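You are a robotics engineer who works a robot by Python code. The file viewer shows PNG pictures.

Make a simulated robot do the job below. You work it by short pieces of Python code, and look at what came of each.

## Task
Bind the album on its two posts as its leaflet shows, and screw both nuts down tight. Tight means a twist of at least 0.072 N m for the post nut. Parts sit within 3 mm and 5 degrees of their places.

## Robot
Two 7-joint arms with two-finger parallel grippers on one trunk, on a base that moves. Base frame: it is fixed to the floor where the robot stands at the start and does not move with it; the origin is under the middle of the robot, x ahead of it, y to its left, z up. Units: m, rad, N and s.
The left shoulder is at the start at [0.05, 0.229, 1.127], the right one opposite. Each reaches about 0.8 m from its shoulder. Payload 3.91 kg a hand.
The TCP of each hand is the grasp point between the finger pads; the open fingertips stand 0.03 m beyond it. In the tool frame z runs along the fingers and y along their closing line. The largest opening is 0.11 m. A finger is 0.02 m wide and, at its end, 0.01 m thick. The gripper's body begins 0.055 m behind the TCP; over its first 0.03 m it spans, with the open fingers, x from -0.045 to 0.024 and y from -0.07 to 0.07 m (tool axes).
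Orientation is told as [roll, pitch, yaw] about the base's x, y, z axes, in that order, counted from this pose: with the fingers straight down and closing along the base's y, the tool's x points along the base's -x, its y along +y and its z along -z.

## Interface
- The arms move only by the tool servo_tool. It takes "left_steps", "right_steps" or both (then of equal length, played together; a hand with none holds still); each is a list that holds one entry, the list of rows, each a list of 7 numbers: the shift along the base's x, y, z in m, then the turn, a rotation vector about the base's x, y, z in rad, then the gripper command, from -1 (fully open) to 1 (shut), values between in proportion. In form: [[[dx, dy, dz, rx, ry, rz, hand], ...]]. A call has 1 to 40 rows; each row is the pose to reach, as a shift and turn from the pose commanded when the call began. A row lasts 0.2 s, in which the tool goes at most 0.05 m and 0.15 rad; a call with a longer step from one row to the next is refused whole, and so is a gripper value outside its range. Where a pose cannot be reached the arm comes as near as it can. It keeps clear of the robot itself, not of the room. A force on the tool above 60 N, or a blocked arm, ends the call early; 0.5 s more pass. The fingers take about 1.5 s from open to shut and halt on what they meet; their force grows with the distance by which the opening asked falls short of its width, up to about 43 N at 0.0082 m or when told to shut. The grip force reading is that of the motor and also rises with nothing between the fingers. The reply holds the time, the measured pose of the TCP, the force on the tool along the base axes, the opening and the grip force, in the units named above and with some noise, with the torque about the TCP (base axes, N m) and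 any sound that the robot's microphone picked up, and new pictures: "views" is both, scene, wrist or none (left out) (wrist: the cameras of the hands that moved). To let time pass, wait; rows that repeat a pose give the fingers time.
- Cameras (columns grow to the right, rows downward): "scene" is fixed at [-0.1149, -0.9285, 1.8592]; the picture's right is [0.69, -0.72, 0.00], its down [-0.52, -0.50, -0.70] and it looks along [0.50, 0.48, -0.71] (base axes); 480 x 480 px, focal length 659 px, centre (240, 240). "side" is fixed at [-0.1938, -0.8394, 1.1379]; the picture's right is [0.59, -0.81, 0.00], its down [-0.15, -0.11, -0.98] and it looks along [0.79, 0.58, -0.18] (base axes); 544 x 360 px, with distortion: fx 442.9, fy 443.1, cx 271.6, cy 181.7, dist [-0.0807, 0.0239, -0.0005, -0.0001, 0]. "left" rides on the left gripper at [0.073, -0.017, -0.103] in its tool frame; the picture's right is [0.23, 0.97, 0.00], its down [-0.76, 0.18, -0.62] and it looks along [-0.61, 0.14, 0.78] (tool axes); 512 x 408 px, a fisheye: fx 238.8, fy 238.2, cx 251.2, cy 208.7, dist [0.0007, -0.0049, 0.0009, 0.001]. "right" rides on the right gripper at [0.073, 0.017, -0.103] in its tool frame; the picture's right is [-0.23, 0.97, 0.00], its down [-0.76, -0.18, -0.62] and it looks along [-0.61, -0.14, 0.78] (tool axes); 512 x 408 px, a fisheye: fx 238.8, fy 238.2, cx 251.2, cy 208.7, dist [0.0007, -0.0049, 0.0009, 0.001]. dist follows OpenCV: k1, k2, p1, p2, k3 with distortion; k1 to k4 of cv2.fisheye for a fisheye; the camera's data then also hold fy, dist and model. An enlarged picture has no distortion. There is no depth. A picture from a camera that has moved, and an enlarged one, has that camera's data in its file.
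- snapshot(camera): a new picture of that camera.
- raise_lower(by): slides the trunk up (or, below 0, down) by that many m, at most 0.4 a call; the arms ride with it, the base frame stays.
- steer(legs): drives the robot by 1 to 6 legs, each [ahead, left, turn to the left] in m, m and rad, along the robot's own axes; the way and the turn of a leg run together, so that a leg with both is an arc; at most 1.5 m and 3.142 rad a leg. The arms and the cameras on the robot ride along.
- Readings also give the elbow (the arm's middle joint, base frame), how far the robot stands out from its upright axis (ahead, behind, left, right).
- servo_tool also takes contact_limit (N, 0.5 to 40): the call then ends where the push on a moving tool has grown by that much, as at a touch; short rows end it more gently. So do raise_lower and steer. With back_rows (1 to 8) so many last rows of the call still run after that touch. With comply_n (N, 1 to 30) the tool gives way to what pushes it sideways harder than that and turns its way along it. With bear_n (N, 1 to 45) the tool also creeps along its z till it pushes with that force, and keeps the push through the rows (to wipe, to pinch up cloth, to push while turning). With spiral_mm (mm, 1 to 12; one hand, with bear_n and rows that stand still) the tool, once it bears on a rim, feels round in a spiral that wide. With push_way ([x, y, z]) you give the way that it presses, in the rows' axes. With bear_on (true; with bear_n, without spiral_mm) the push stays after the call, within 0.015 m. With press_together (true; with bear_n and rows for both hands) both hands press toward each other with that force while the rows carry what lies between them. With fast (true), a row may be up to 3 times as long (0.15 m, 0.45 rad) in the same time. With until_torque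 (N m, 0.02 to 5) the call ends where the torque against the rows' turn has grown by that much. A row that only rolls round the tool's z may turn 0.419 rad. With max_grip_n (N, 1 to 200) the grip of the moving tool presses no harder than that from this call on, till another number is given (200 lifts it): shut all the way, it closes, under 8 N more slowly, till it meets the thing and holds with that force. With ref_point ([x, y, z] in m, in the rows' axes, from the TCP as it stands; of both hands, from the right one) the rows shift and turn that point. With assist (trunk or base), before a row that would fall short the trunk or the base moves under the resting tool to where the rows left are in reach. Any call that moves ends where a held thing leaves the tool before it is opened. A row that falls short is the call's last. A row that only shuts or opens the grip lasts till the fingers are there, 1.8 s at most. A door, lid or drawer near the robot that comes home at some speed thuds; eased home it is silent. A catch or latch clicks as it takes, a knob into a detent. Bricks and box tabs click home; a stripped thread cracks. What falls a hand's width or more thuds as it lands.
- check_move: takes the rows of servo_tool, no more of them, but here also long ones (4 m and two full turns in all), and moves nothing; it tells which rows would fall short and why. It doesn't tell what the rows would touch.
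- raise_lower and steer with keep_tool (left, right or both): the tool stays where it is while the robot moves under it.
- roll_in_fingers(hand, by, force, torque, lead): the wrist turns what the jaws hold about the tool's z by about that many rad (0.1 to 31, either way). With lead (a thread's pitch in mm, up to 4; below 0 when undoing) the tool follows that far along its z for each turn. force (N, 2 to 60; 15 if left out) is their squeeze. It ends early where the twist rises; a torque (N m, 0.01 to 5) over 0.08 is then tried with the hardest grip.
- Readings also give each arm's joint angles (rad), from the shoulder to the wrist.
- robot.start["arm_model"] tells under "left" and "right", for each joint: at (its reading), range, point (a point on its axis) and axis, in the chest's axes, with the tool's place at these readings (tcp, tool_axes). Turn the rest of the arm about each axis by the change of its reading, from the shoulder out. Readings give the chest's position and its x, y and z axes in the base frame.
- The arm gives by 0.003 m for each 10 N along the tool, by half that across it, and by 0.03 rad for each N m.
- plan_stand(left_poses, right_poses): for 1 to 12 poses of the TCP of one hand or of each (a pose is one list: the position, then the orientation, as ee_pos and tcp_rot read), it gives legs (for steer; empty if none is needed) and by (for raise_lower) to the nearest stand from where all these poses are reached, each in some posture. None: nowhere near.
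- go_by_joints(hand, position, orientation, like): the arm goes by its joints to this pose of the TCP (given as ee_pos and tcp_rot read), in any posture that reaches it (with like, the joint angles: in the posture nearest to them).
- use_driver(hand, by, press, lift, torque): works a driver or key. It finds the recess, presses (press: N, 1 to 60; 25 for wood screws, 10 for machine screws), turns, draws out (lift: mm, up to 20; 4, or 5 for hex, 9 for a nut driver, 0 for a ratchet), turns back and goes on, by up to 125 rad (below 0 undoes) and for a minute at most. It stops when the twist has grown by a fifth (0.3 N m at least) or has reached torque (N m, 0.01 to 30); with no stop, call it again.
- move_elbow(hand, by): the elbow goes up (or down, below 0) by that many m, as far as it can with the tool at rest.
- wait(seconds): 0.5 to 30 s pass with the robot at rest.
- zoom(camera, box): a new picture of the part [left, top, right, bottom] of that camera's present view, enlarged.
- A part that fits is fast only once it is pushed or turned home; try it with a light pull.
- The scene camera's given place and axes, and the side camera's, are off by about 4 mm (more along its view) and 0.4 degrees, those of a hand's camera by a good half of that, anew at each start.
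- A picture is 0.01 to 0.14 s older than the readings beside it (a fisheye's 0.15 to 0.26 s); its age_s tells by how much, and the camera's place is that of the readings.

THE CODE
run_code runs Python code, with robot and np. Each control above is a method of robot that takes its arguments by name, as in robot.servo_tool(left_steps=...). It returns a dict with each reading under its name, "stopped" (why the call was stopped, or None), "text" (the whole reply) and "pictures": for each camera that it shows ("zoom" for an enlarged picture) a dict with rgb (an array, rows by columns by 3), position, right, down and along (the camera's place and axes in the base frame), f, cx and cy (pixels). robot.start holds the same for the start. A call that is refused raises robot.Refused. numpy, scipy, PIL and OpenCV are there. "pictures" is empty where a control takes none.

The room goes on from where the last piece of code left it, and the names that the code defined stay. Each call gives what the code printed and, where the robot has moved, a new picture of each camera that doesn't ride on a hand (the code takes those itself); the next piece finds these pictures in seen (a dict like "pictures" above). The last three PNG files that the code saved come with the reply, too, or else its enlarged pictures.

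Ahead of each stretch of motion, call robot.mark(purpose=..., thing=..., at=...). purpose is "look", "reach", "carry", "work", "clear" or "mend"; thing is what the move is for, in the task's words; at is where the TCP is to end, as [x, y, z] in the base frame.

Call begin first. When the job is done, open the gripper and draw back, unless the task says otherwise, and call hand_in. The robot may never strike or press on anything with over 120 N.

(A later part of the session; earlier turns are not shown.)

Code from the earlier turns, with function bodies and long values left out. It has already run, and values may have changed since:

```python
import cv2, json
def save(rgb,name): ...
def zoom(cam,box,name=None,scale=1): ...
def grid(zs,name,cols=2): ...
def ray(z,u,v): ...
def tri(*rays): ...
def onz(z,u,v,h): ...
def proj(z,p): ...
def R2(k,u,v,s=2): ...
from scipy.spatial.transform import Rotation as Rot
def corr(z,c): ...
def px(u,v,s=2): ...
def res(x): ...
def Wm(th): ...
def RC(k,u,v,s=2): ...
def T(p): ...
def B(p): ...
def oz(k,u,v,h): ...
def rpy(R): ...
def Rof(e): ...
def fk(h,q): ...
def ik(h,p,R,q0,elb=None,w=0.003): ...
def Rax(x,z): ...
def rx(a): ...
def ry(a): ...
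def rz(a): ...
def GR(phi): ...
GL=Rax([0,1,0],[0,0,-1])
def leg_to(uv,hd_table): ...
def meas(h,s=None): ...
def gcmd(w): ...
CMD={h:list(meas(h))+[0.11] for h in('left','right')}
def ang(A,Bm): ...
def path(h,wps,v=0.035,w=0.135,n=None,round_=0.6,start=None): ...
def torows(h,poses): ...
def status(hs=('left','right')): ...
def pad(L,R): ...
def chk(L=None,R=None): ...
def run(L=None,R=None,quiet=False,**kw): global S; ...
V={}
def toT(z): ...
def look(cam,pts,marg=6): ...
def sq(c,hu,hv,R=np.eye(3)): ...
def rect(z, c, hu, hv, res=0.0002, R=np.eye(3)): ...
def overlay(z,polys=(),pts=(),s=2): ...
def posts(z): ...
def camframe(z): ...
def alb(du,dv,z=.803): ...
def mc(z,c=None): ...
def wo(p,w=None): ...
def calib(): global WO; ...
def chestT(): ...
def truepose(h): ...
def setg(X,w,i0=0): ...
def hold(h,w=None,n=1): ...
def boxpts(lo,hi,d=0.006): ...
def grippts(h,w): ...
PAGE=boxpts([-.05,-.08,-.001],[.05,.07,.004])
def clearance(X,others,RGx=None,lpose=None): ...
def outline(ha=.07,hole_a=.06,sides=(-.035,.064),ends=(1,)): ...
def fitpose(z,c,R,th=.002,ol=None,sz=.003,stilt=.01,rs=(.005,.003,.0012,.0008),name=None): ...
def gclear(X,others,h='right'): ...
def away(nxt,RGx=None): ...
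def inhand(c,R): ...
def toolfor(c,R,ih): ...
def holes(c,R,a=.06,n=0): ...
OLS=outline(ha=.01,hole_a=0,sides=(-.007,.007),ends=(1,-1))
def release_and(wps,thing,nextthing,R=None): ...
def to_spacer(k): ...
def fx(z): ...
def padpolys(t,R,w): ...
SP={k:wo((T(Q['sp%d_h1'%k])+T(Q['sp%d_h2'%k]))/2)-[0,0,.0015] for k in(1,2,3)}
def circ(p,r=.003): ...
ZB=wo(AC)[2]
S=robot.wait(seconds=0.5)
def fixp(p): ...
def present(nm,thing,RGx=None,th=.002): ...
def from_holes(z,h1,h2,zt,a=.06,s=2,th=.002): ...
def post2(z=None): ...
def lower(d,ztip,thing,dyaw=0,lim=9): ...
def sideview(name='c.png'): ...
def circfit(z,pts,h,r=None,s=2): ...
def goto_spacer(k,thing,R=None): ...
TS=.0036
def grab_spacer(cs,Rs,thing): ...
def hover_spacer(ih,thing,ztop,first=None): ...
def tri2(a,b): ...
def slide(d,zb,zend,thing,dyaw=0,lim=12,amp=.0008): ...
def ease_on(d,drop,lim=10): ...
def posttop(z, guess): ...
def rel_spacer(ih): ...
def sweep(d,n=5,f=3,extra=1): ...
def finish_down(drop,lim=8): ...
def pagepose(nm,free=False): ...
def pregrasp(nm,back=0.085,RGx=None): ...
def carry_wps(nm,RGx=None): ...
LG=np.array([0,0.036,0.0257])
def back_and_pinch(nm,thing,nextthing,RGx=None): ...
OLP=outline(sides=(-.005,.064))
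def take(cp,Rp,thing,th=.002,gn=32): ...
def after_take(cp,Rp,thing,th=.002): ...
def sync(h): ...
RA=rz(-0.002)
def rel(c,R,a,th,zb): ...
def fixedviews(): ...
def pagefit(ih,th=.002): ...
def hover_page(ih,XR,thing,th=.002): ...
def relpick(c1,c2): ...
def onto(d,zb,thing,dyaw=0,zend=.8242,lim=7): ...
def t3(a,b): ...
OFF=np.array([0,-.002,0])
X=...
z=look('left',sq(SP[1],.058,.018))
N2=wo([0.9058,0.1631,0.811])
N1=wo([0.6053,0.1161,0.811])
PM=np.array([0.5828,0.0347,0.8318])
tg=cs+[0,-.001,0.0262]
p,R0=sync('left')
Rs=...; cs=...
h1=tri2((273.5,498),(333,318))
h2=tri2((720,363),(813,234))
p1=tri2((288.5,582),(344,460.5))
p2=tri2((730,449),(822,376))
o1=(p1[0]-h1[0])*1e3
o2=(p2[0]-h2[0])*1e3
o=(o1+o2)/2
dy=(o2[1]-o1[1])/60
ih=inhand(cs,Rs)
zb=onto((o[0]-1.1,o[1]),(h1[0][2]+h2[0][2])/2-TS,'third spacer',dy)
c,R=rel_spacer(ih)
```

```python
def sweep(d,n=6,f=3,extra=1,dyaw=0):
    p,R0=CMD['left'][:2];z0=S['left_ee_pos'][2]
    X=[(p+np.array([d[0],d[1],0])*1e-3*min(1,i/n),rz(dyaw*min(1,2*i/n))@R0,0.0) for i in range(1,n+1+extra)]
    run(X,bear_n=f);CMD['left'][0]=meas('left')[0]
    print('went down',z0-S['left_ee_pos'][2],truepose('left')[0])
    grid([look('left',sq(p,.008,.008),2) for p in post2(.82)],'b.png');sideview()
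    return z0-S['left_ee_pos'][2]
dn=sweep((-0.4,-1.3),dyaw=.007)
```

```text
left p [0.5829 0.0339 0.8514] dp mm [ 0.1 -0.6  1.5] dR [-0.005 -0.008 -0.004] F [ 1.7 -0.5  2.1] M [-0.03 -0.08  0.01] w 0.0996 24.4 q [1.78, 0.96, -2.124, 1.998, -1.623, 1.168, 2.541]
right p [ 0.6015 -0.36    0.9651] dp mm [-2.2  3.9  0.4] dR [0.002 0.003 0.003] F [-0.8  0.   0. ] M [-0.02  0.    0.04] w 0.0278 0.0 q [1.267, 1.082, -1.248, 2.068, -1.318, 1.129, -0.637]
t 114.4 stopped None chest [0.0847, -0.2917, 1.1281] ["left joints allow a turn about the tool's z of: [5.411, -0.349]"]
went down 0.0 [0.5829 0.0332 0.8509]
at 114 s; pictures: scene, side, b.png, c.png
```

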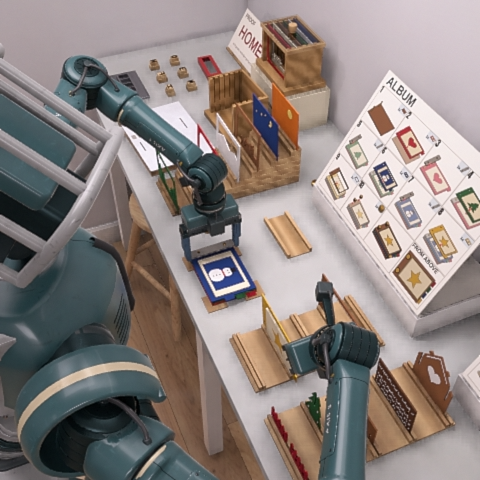

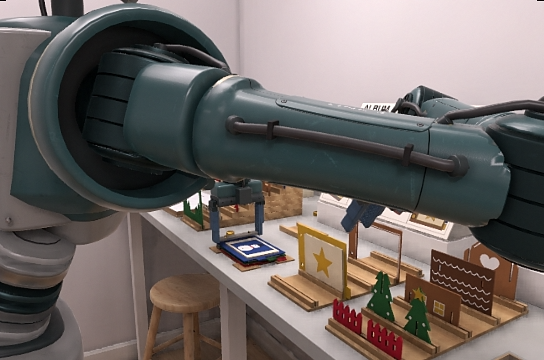

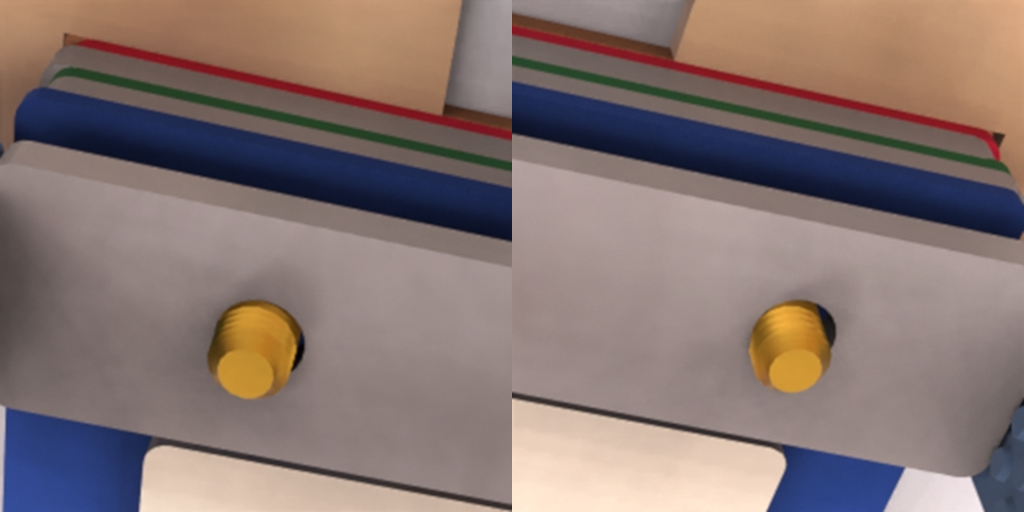

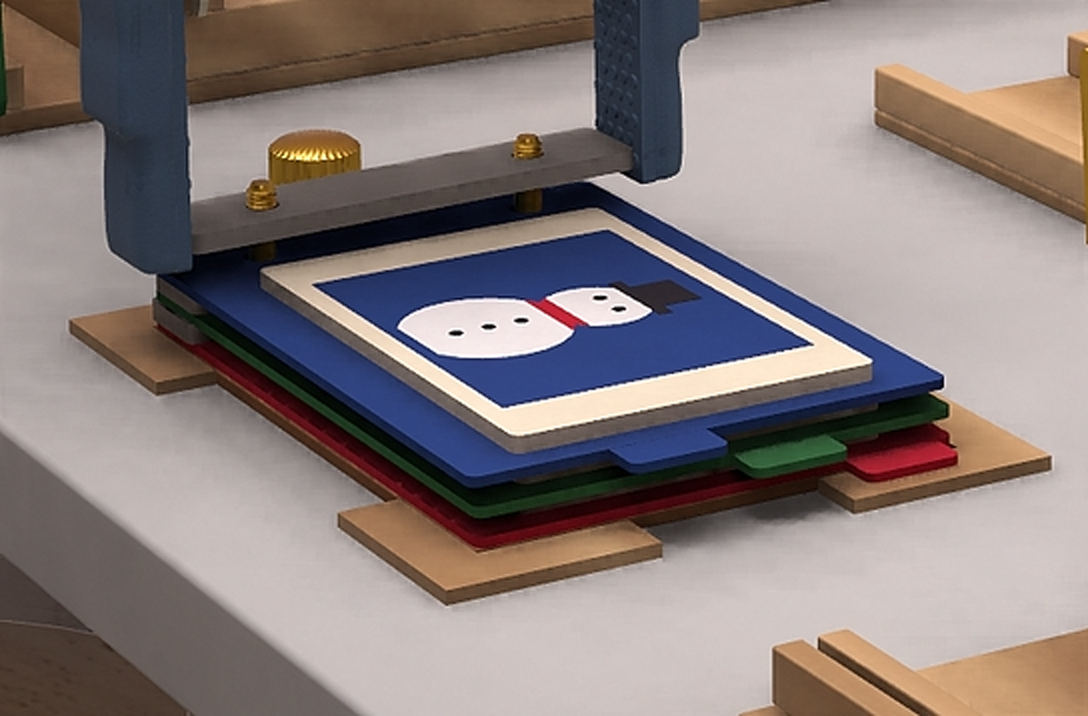

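```python
dn=sweep((-0.9,-0.8),n=5,f=2.5)
```

```text
left p [0.5823 0.0327 0.8496] dp mm [ 0.3 -0.4 -1.8] dR [-0.004 -0.002 -0.   ] F [ 0.9 -0.1  0.5] M [ 0.   -0.03  0.04] w 0.0996 23.9 q [1.778, 0.958, -2.126, 2.0, -1.623, 1.169, 2.545]
right p [ 0.6017 -0.3599  0.9652] dp mm [-2.1  4.   0.5] dR [0.002 0.003 0.003] F [-0.   0.1 -0.8] M [-0.01 -0.    0.02] w 0.0278 0.1 q [1.267, 1.082, -1.248, 2.068, -1.318, 1.129, -0.637]
t 115.9 stopped None chest [0.0848, -0.2916, 1.1281] ["left joints allow a turn about the tool's z of: [5.411, -0.349]"]
went down 0.0018000000000000238 [0.5818 0.0321 0.8487]
at 116 s; pictures: scene, side, b.png, c.png
```

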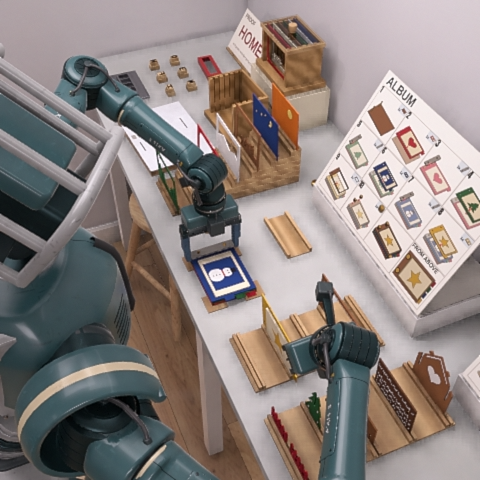

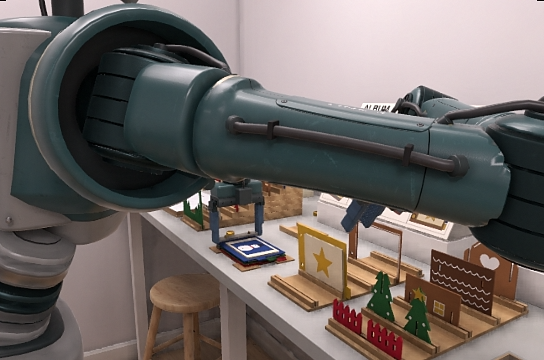

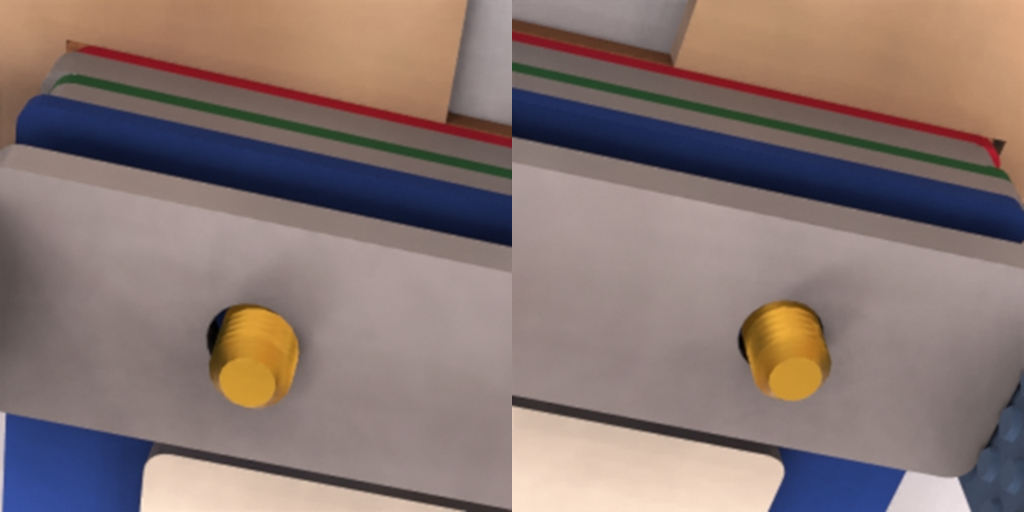

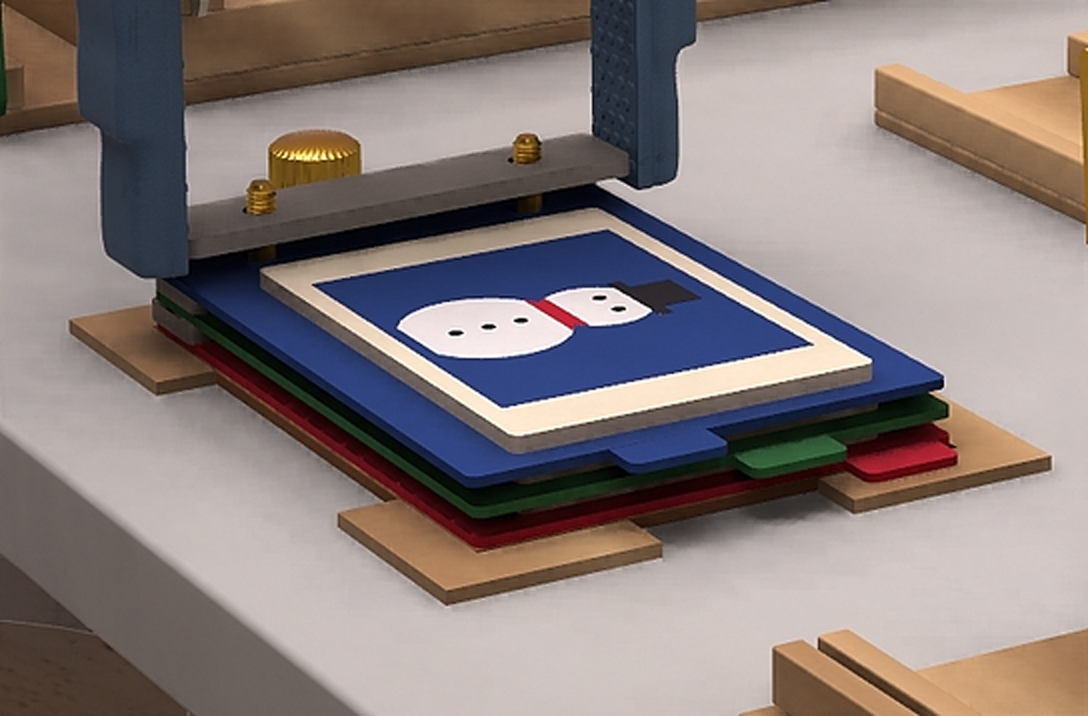

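```python
dn=finish_down(.0025)
assert S['left_ft_force'][2]<4 and dn>.001
back_and_pinch('yel','third spacer','yellow star page')
Y=path('right',carry_wps('yel'));print(clearance(Y,['br']));t=chk(None,Y)
```

```text
left p [0.5823 0.0327 0.8481] dp mm [-0.   0.1  1. ] dR [-0.004 -0.002 -0.   ] F [ 0.2 -0.  -0.1] M [-0.03  0.04 -0.01] w 0.0996 23.7 q [1.773, 0.958, -2.126, 1.997, -1.628, 1.164, 2.546]
right p [ 0.6017 -0.3599  0.9652] dp mm [-2.1  4.   0.5] dR [0.002 0.003 0.003] F [-0.3 -0.8  0.4] M [-0.   -0.02 -0.02] w 0.0278 0.0 q [1.267, 1.082, -1.248, 2.068, -1.318, 1.129, -0.637]
t 116.4 stopped None chest [0.0849, -0.2916, 1.1281] ["left joints allow a turn about the tool's z of: [5.411, -0.349]"]
went down 0.0015000000000000568 of 0.0025
left p [ 0.6068 -0.0391  1.0418] dp mm [ 0.6 -0.9 -0.9] dR [ 0.001 -0.001  0.003] F [ 0.2 -0.   0.6] M [-0.04  0.01  0.  ] w 0.1099 0.2 q [2.07, 0.756, -1.854, 1.881, -1.213, 1.532, 2.386]
right p [ 0.6053 -0.3148  0.8969] dp mm [-0.  -2.3 -0.1] dR [-0.002 -0.004 -0.006] F [-0.1  0.2  0.3] M [-0.01 -0.    0.03] w 0.0048 43.2 q [1.185, 0.939, -1.377, 2.025, -1.527, 0.976, -0.557]
t 119.9 stopped None chest [0.0849, -0.2916, 1.128] ["left joints allow a turn about the tool's z of: [5.411, -0.873]", "right joints allow a turn about the tool's z of: [3.491, -2.443]"]
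right off [ 0.4379 -1.5924 -0.3513]
[[ 52  52  52  53  57  69  77  84  93 102 112 122 133 133 129 124 121 122 126 128]
 [ 35  46  64  89 112 130 135 128 117 107  99  91  85  76  66  52  35  29  29  29]
 [168 162 152 137 129 119 113 108 101  94  87  80  73  66  59  45  25  22  22  22]
 [208 205 200 195 194 192 188 186 184 185 187 181 175 168 162 150 126  98  79  70]]
check: 20 every row is in reach
at 120 s; pictures: scene, side, c.png, b.png
```

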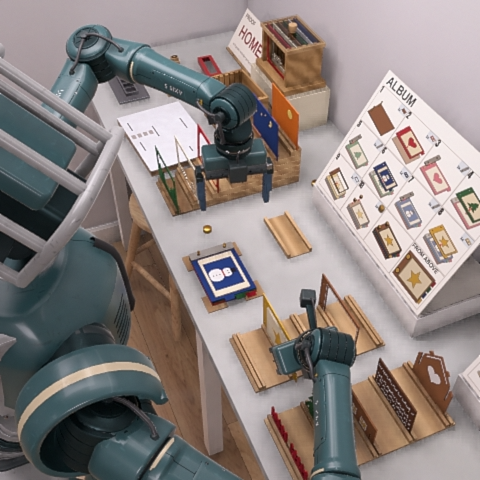

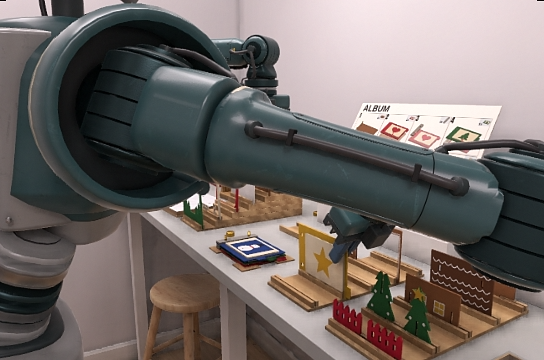

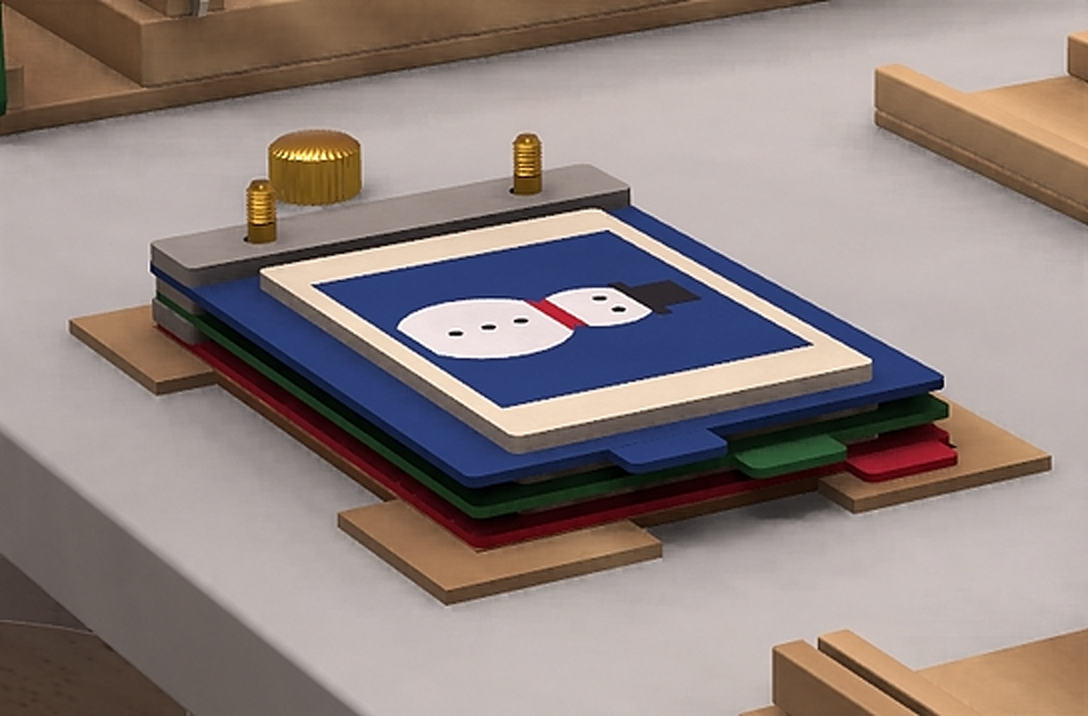

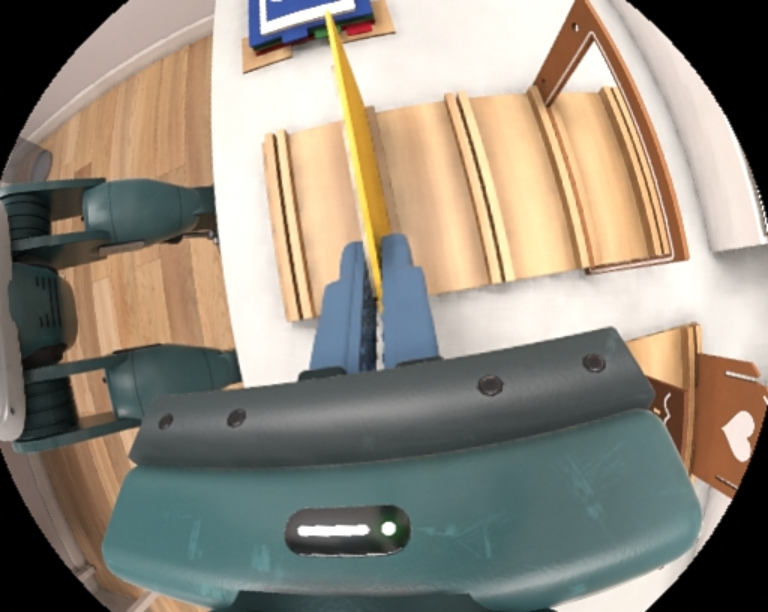

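```python
cp,Rp=present('yel','yellow star page')
```

```text
left p [ 0.6069 -0.0393  1.0418] dp mm [ 0.7 -1.1 -0.9] dR [ 0.001 -0.001  0.003] F [-0.6  0.8 -0.4] M [ 0.02 -0.04 -0.01] w 0.1099 0.1 q [2.07, 0.756, -1.854, 1.881, -1.213, 1.531, 2.386]
right p [ 0.6274 -0.1443  0.987 ] dp mm [ 0.3 -2.2 -1.5] dR [-0.004 -0.002  0.006] F [-0.7 -0.3  0. ] M [-0.04 -0.03  0.  ] w 0.0048 44.1 q [1.15, 0.22, -1.271, 1.054, -0.456, 1.466, -0.035]
t 124.4 stopped None chest [0.0848, -0.2917, 1.1282] ["right joints allow a turn about the tool's z of: [3.665, -3.142]"]
expected [ 0.5982 -0.0765  0.9848] [-0.0056 -0.0044 -0.1971]
fit [ 0.5986 -0.0757  0.9835] rot [-0.0087 -0.0043 -0.2017] inl 109 / 112 med 0.33
at 124 s; pictures: scene, side, a.png
```

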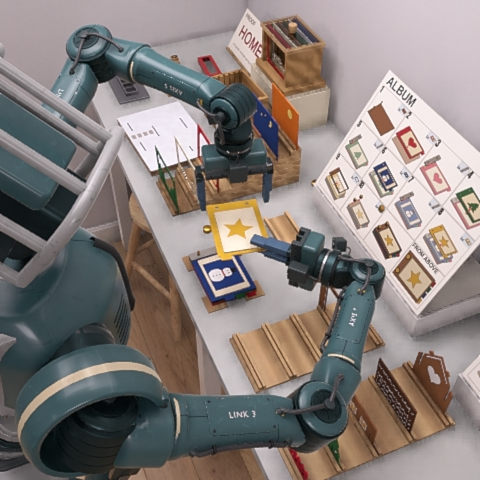

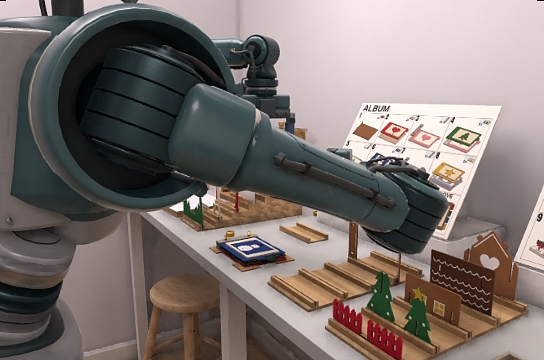

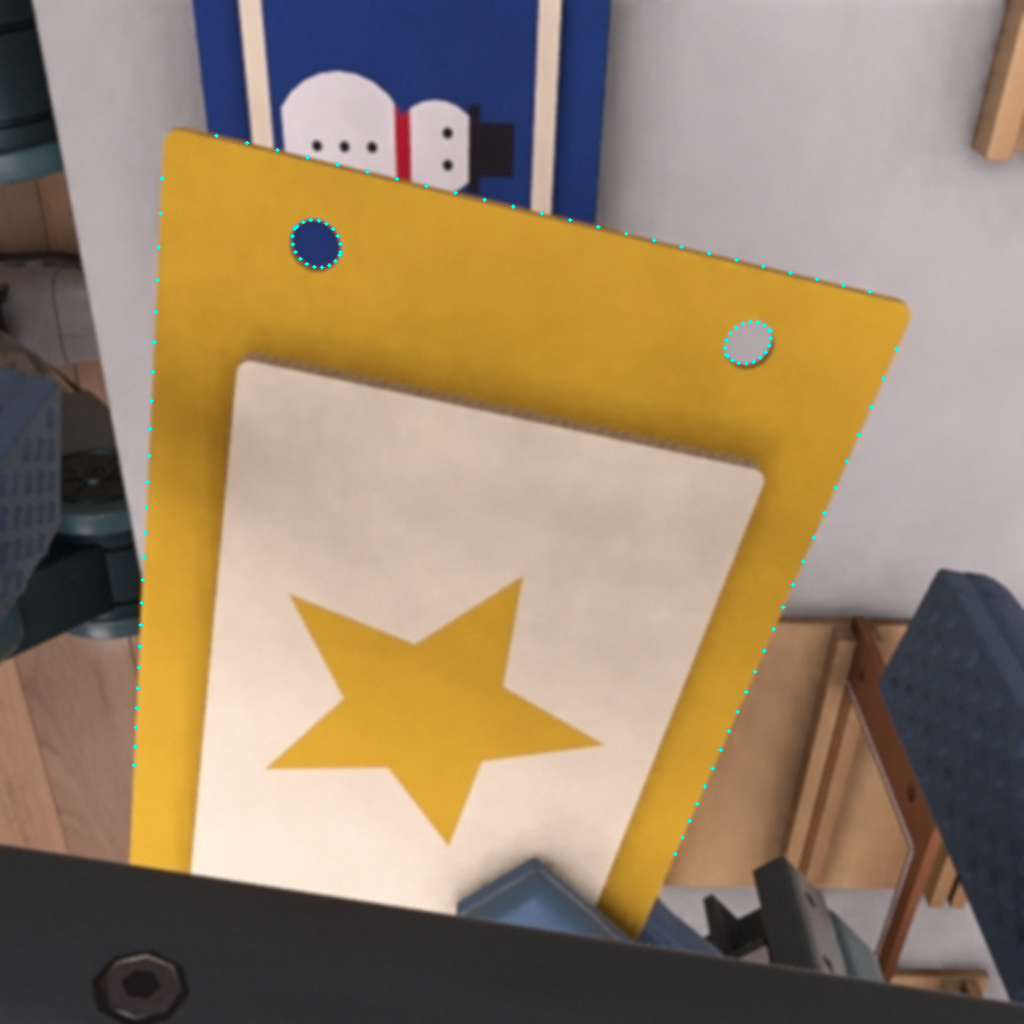

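```python
def take(cp,Rp,thing,th=.002,gn=32,depth=.025,tol=(.0228,.0268)):
    CMD['left'][:2]=truepose('left');Ry_=rz(Rot.from_matrix(Rp).as_rotvec()[2]);tg=cp+Rp@[0,LG[1],depth]
    X=path('left',[(tg+[0,0,.016],Ry_@GL,None),(tg,Ry_@GL,None)],v=0.012,round_=0.3)
    robot.mark(purpose='reach',thing=thing,at=list(B(tg)))
    run(X+[X[-1]]*2,quiet=True)
    for i in range(3):
        z=look('left',sq(cp+Rp@[0,.025,0],.06,.05,Rp));c,R=fitpose(mc(z),cp,Rp,th=th,ol=OLP,sz=.003,stilt=.003,rs=(.0026,.0024,.0012,.0008),name='a.png')
        ih=inhand(c+R@[0,LG[1],0],R);print('before closing',ih[0])
        if tol[0]<ih[0][2]<tol[1] and abs(ih[0][1])<.002: break
        assert abs(ih[0][2]-depth)<.005 and abs(ih[0][1])<.004
        t=CMD['left'][0]+CMD['left'][1]@[0,ih[0][1],(ih[0][2]-depth)*.9];run([(t,CMD['left'][1],.11)]*3,quiet=True)
    run(hold('left',0.0,2),max_grip_n=gn)
    return c,R
cp,Rp=take(cp,Rp,'yellow star page')
ih=after_take(cp,Rp,'yellow star page')
c,Rb=pagepose('br')
z=fx(look('side',c+PAGE[::50]@Rb.T));save(rect(z,c+Rb@[0,0,.0015],.055,.075,.0002,Rb),'c.png')
```

```text
fit [ 0.5998 -0.075   0.9821] rot [-0.0099 -0.0047 -0.2052] inl 103 / 112 med 0.37
before closing [0.0006 0.0012 0.0247]
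left p [ 0.6057 -0.0398  1.0084] dp mm [-0.   0.4  0.2] dR [-0.002  0.     0.001] F [ 1.5 -1.4 -0.4] M [ 0.03  0.11 -0.06] w 0.0992 25.7 q [2.011, 0.766, -1.881, 1.916, -1.274, 1.47, 2.403]
right p [ 0.6271 -0.1446  0.9867] dp mm [ 0.  -2.5 -1.8] dR [-0.004 -0.001  0.008] F [-2.1 -0.1  0.6] M [-0.02 -0.17  0.22] w 0.0048 43.2 q [1.148, 0.22, -1.271, 1.054, -0.454, 1.468, -0.035]
t 127.3 stopped None chest [0.0849, -0.2917, 1.1282] ["left joints allow a turn about the tool's z of: [5.411, -0.873]"]
fit [ 0.5998 -0.0744  0.9835] rot [-0.0103 -0.0052 -0.2028] inl 106 / 112 med 0.33
in hand [-0.0359 -0.0001  0.024 ] [-0.0087 -0.0059  0.    ]
fit [ 0.5992 -0.0751  0.9832] rot [-0.0125 -0.0084 -0.199 ] inl 106 / 112 med 0.39
in hand [-0.036  -0.0002  0.024 ] [-0.0113 -0.0073  0.0002]
at 128 s; pictures: scene, side, b.png, a.png, c.png
```

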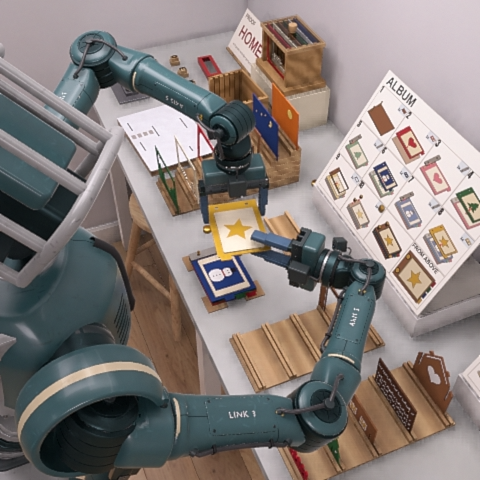

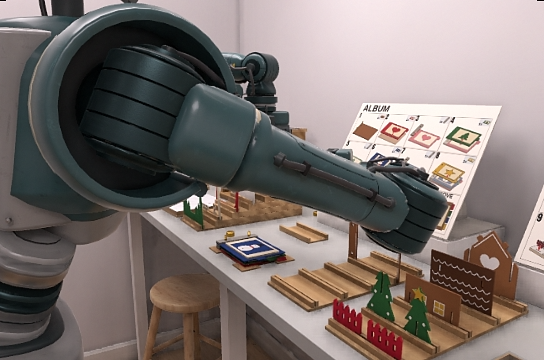

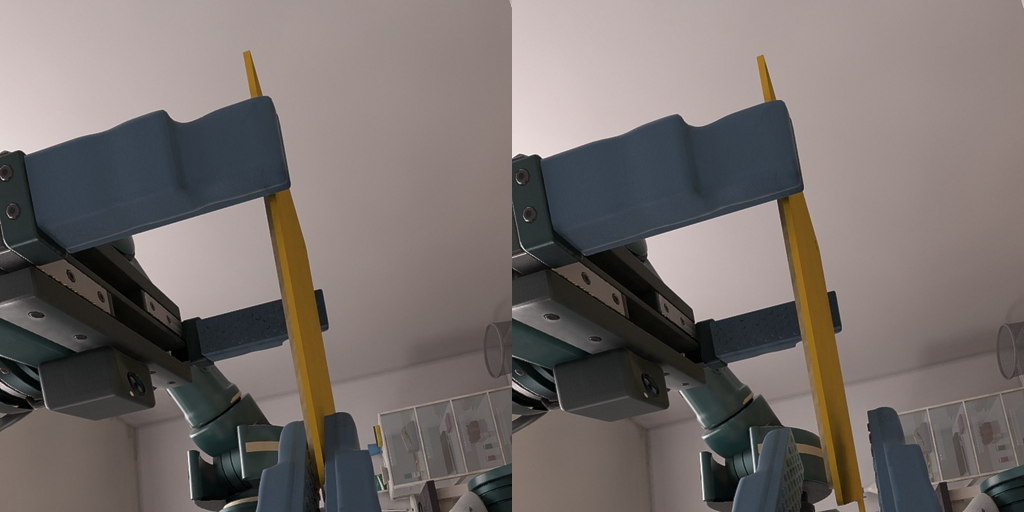

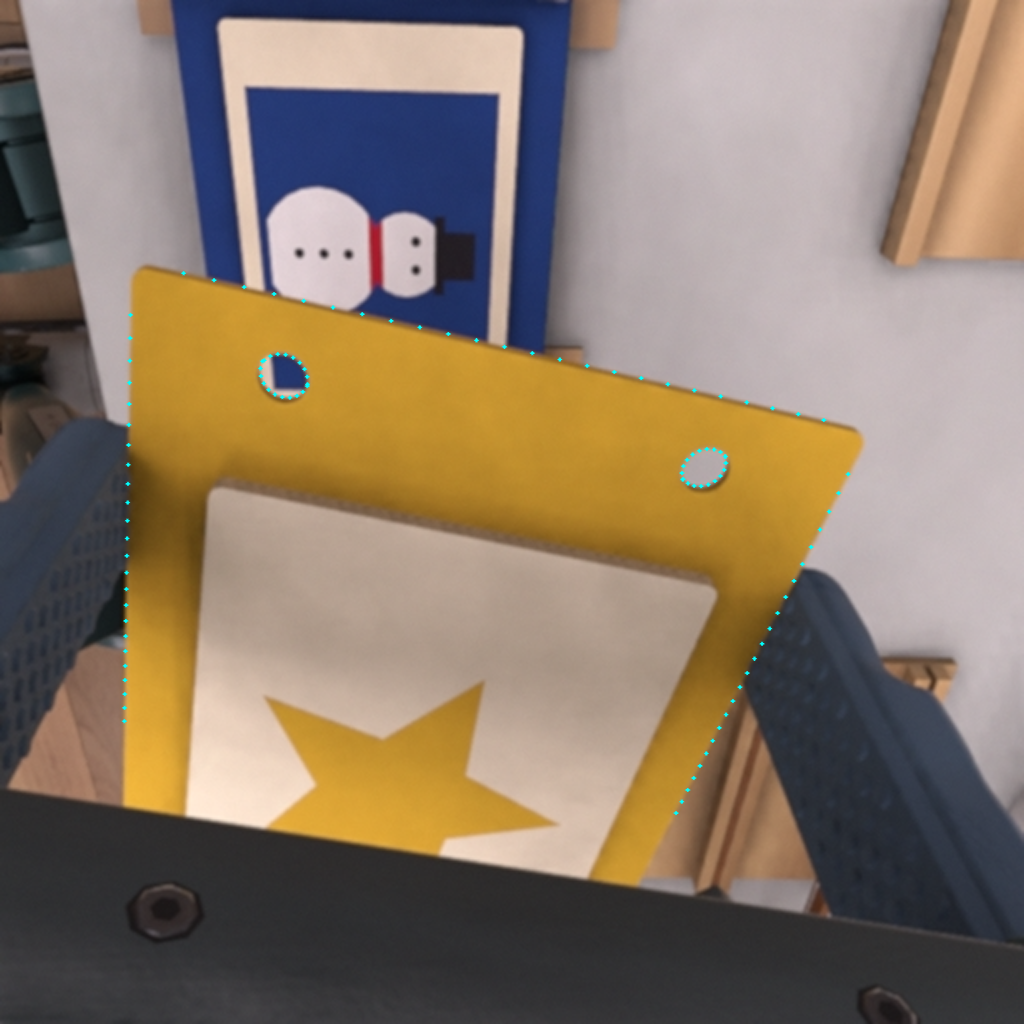

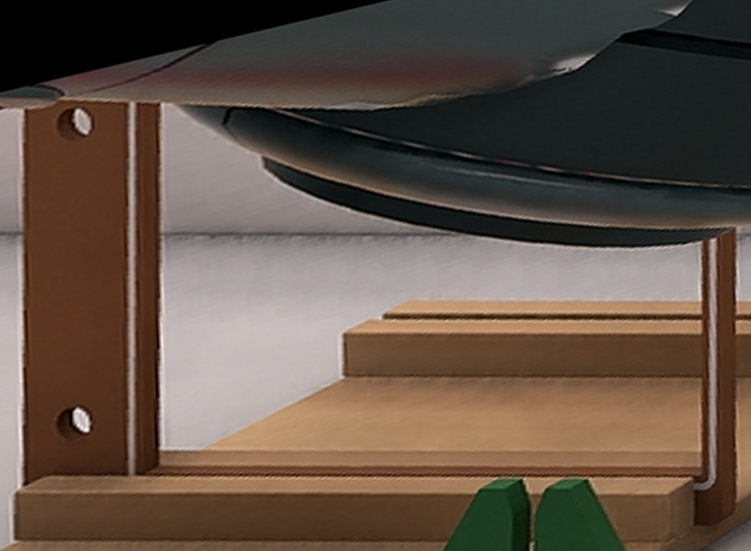

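```python
RGB_=np.array([0.04,-0.057,0.0002])
XR=away('br',RGB_)[1:];print(gclear(XR,['br']))
cp,Rp=hover_page(ih,XR,'yellow star page')
```

```text
[26, 23, 23, 25, 28, 29, 31, 37, 45, 42, 34, 29, 27, 27, 29, 32, 34]
check: 17 every row is in reach
left p [0.5832 0.0122 0.8607] dp mm [0.3 1.5 0.9] dR [0.001 0.006 0.003] F [-0.4 -0.2 -0.4] M [ 0.02  0.02 -0.03] w 0.0992 25.7 q [1.803, 0.902, -2.114, 2.009, -1.587, 1.19, 2.588]
right p [ 0.7337 -0.3638  0.9634] dp mm [ 1.5 -3.8  0.8] dR [-0.004 -0.001  0.004] F [ 0.9 -0.6  0. ] M [ 0.01 -0.02  0.  ] w 0.0277 0.1 q [1.375, 0.787, -1.309, 1.466, -1.218, 1.264, -0.925]
t 131.8 stopped None chest [0.085, -0.2918, 1.1273] ["left joints allow a turn about the tool's z of: [5.585, -0.349]", "right joints allow a turn about the tool's z of: [4.363, -2.094]"]
off [-0.4072  1.9899  0.3109] [0.0042 0.0068 0.0014]
fit [ 0.5823 -0.0233  0.8356] rot [-0.0043 -0.0005  0.0007] inl 97 / 112 med 0.39
holes-posts mm [[-0.5706  1.9492  2.508 ]
 [-0.5705  2.1084  2.5371]]
at 132 s; pictures: scene, side, a.png, b.png, c.png
```

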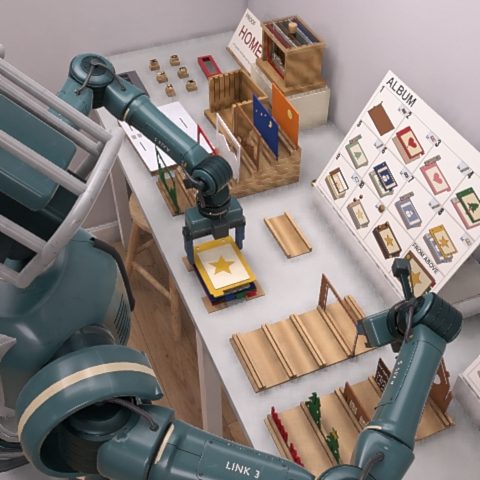

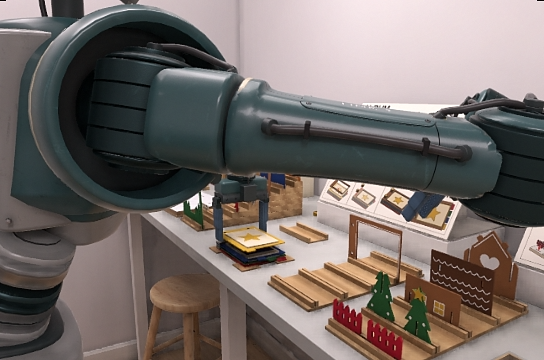

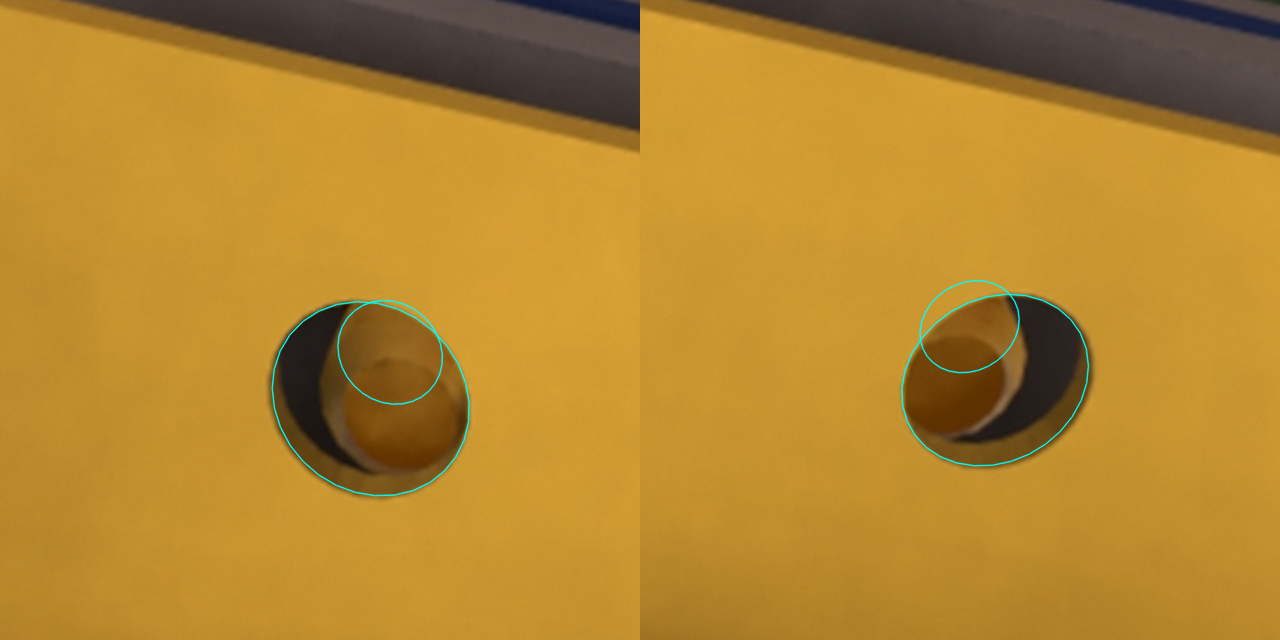

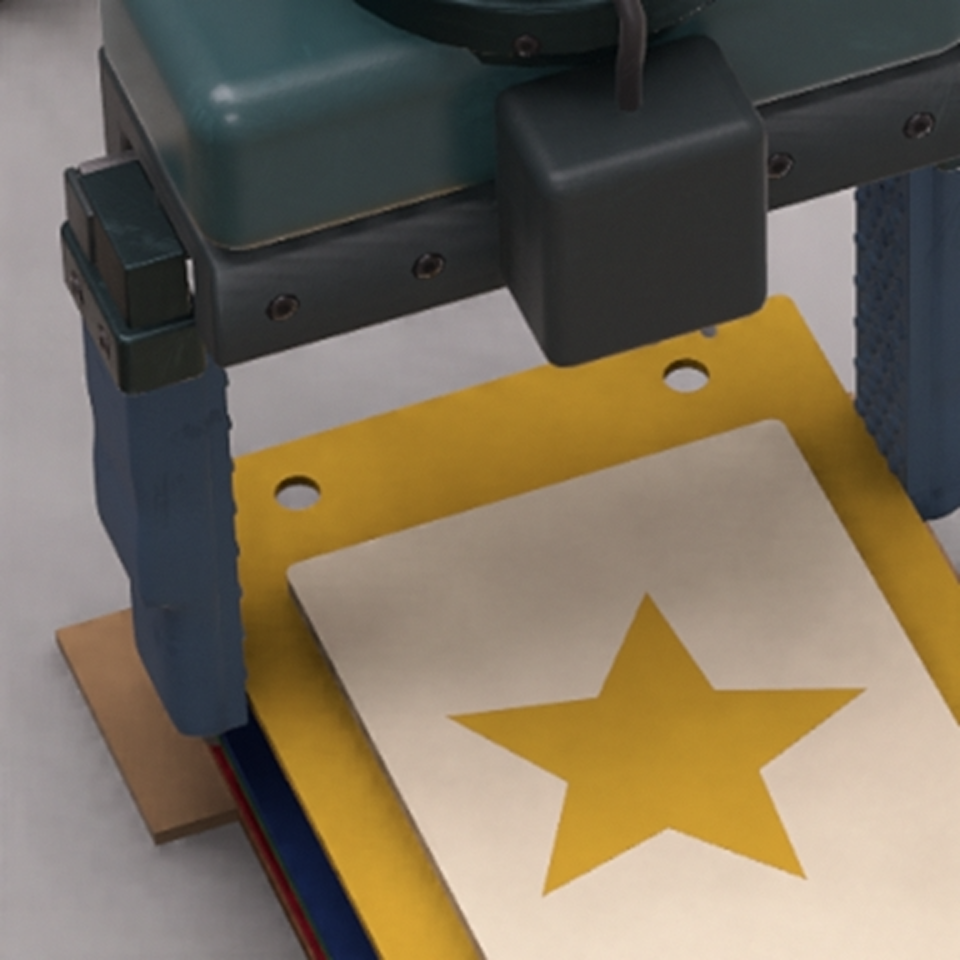

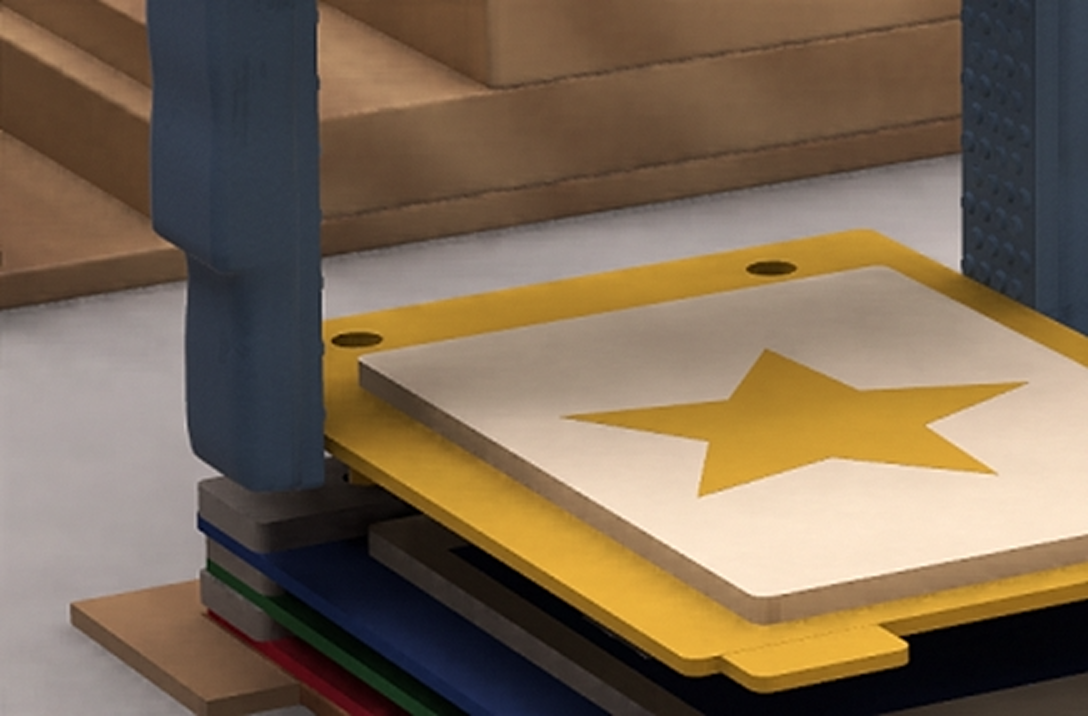

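```python
GAPS=(.002,.003,.004,.005);relpick((400,414),(951,385))
h1=tri2((297.5,492.5),(357,340))[0];h2=tri2((686,375),(772,268.5))[0];print(h1,h2)
o1=(np.array([0.5527,0.0351,0])-h1)*1e3;o2=(np.array([0.6127,0.0351,0])-h2)*1e3;o=(o1+o2)/2;dy=(o2[1]-o1[1])/60;print(o1,o2,dy)
assert abs(o[:2]).max()<3.2
zb=onto((o[0]-0.4+dy*24,o[1]+0.5),(h1[2]+h2[2])/2-.002,'yellow star page',dy)
cp,Rp=pagefit(ih);rel(cp,Rp,.06,.002,zb);fixedviews()
```

```text
gap 0.002 [ 0.67 -1.83] [-0.01 -2.07]
gap 0.003 [ 0.58 -2.22] [ 0.35 -2.46]
gap 0.004 [ 0.49 -2.62] [ 0.71 -2.86]
gap 0.005 [ 0.39 -3.01] [ 1.07 -3.26]
[0.5522 0.0377 0.8371] [0.6122 0.0379 0.8372]
[   0.54     -2.6077 -837.1452] [   0.5086   -2.8017 -837.232 ] -0.003233924510410069
left p [0.5819 0.0088 0.8507] dp mm [-1.1  0.3  1.9] dR [0.002 0.004 0.005] F [2.3 0.1 0.5] M [ 0.02 -0.05 -0.05] w 0.0992 25.7 q [1.777, 0.89, -2.119, 2.004, -1.613, 1.168, 2.604]
right p [ 0.734  -0.3633  0.9636] dp mm [ 1.8 -3.3  1. ] dR [-0.004  0.001  0.004] F [-0.4 -0.8  0.1] M [0.   0.   0.01] w 0.0277 0.1 q [1.377, 0.785, -1.309, 1.464, -1.218, 1.265, -0.923]
t 133.4 stopped None chest [0.0852, -0.2918, 1.1273] ["left joints allow a turn about the tool's z of: [5.585, -0.349]"]
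went down 0.010000000000000009 of 0.010988626061924411
fit [ 0.5827 -0.0269  0.8251] rot [-0.0062 -0.0035 -0.0054] inl 84 / 112 med 0.47
at 133 s; pictures: scene, side, a.png, b.png, c.png
```

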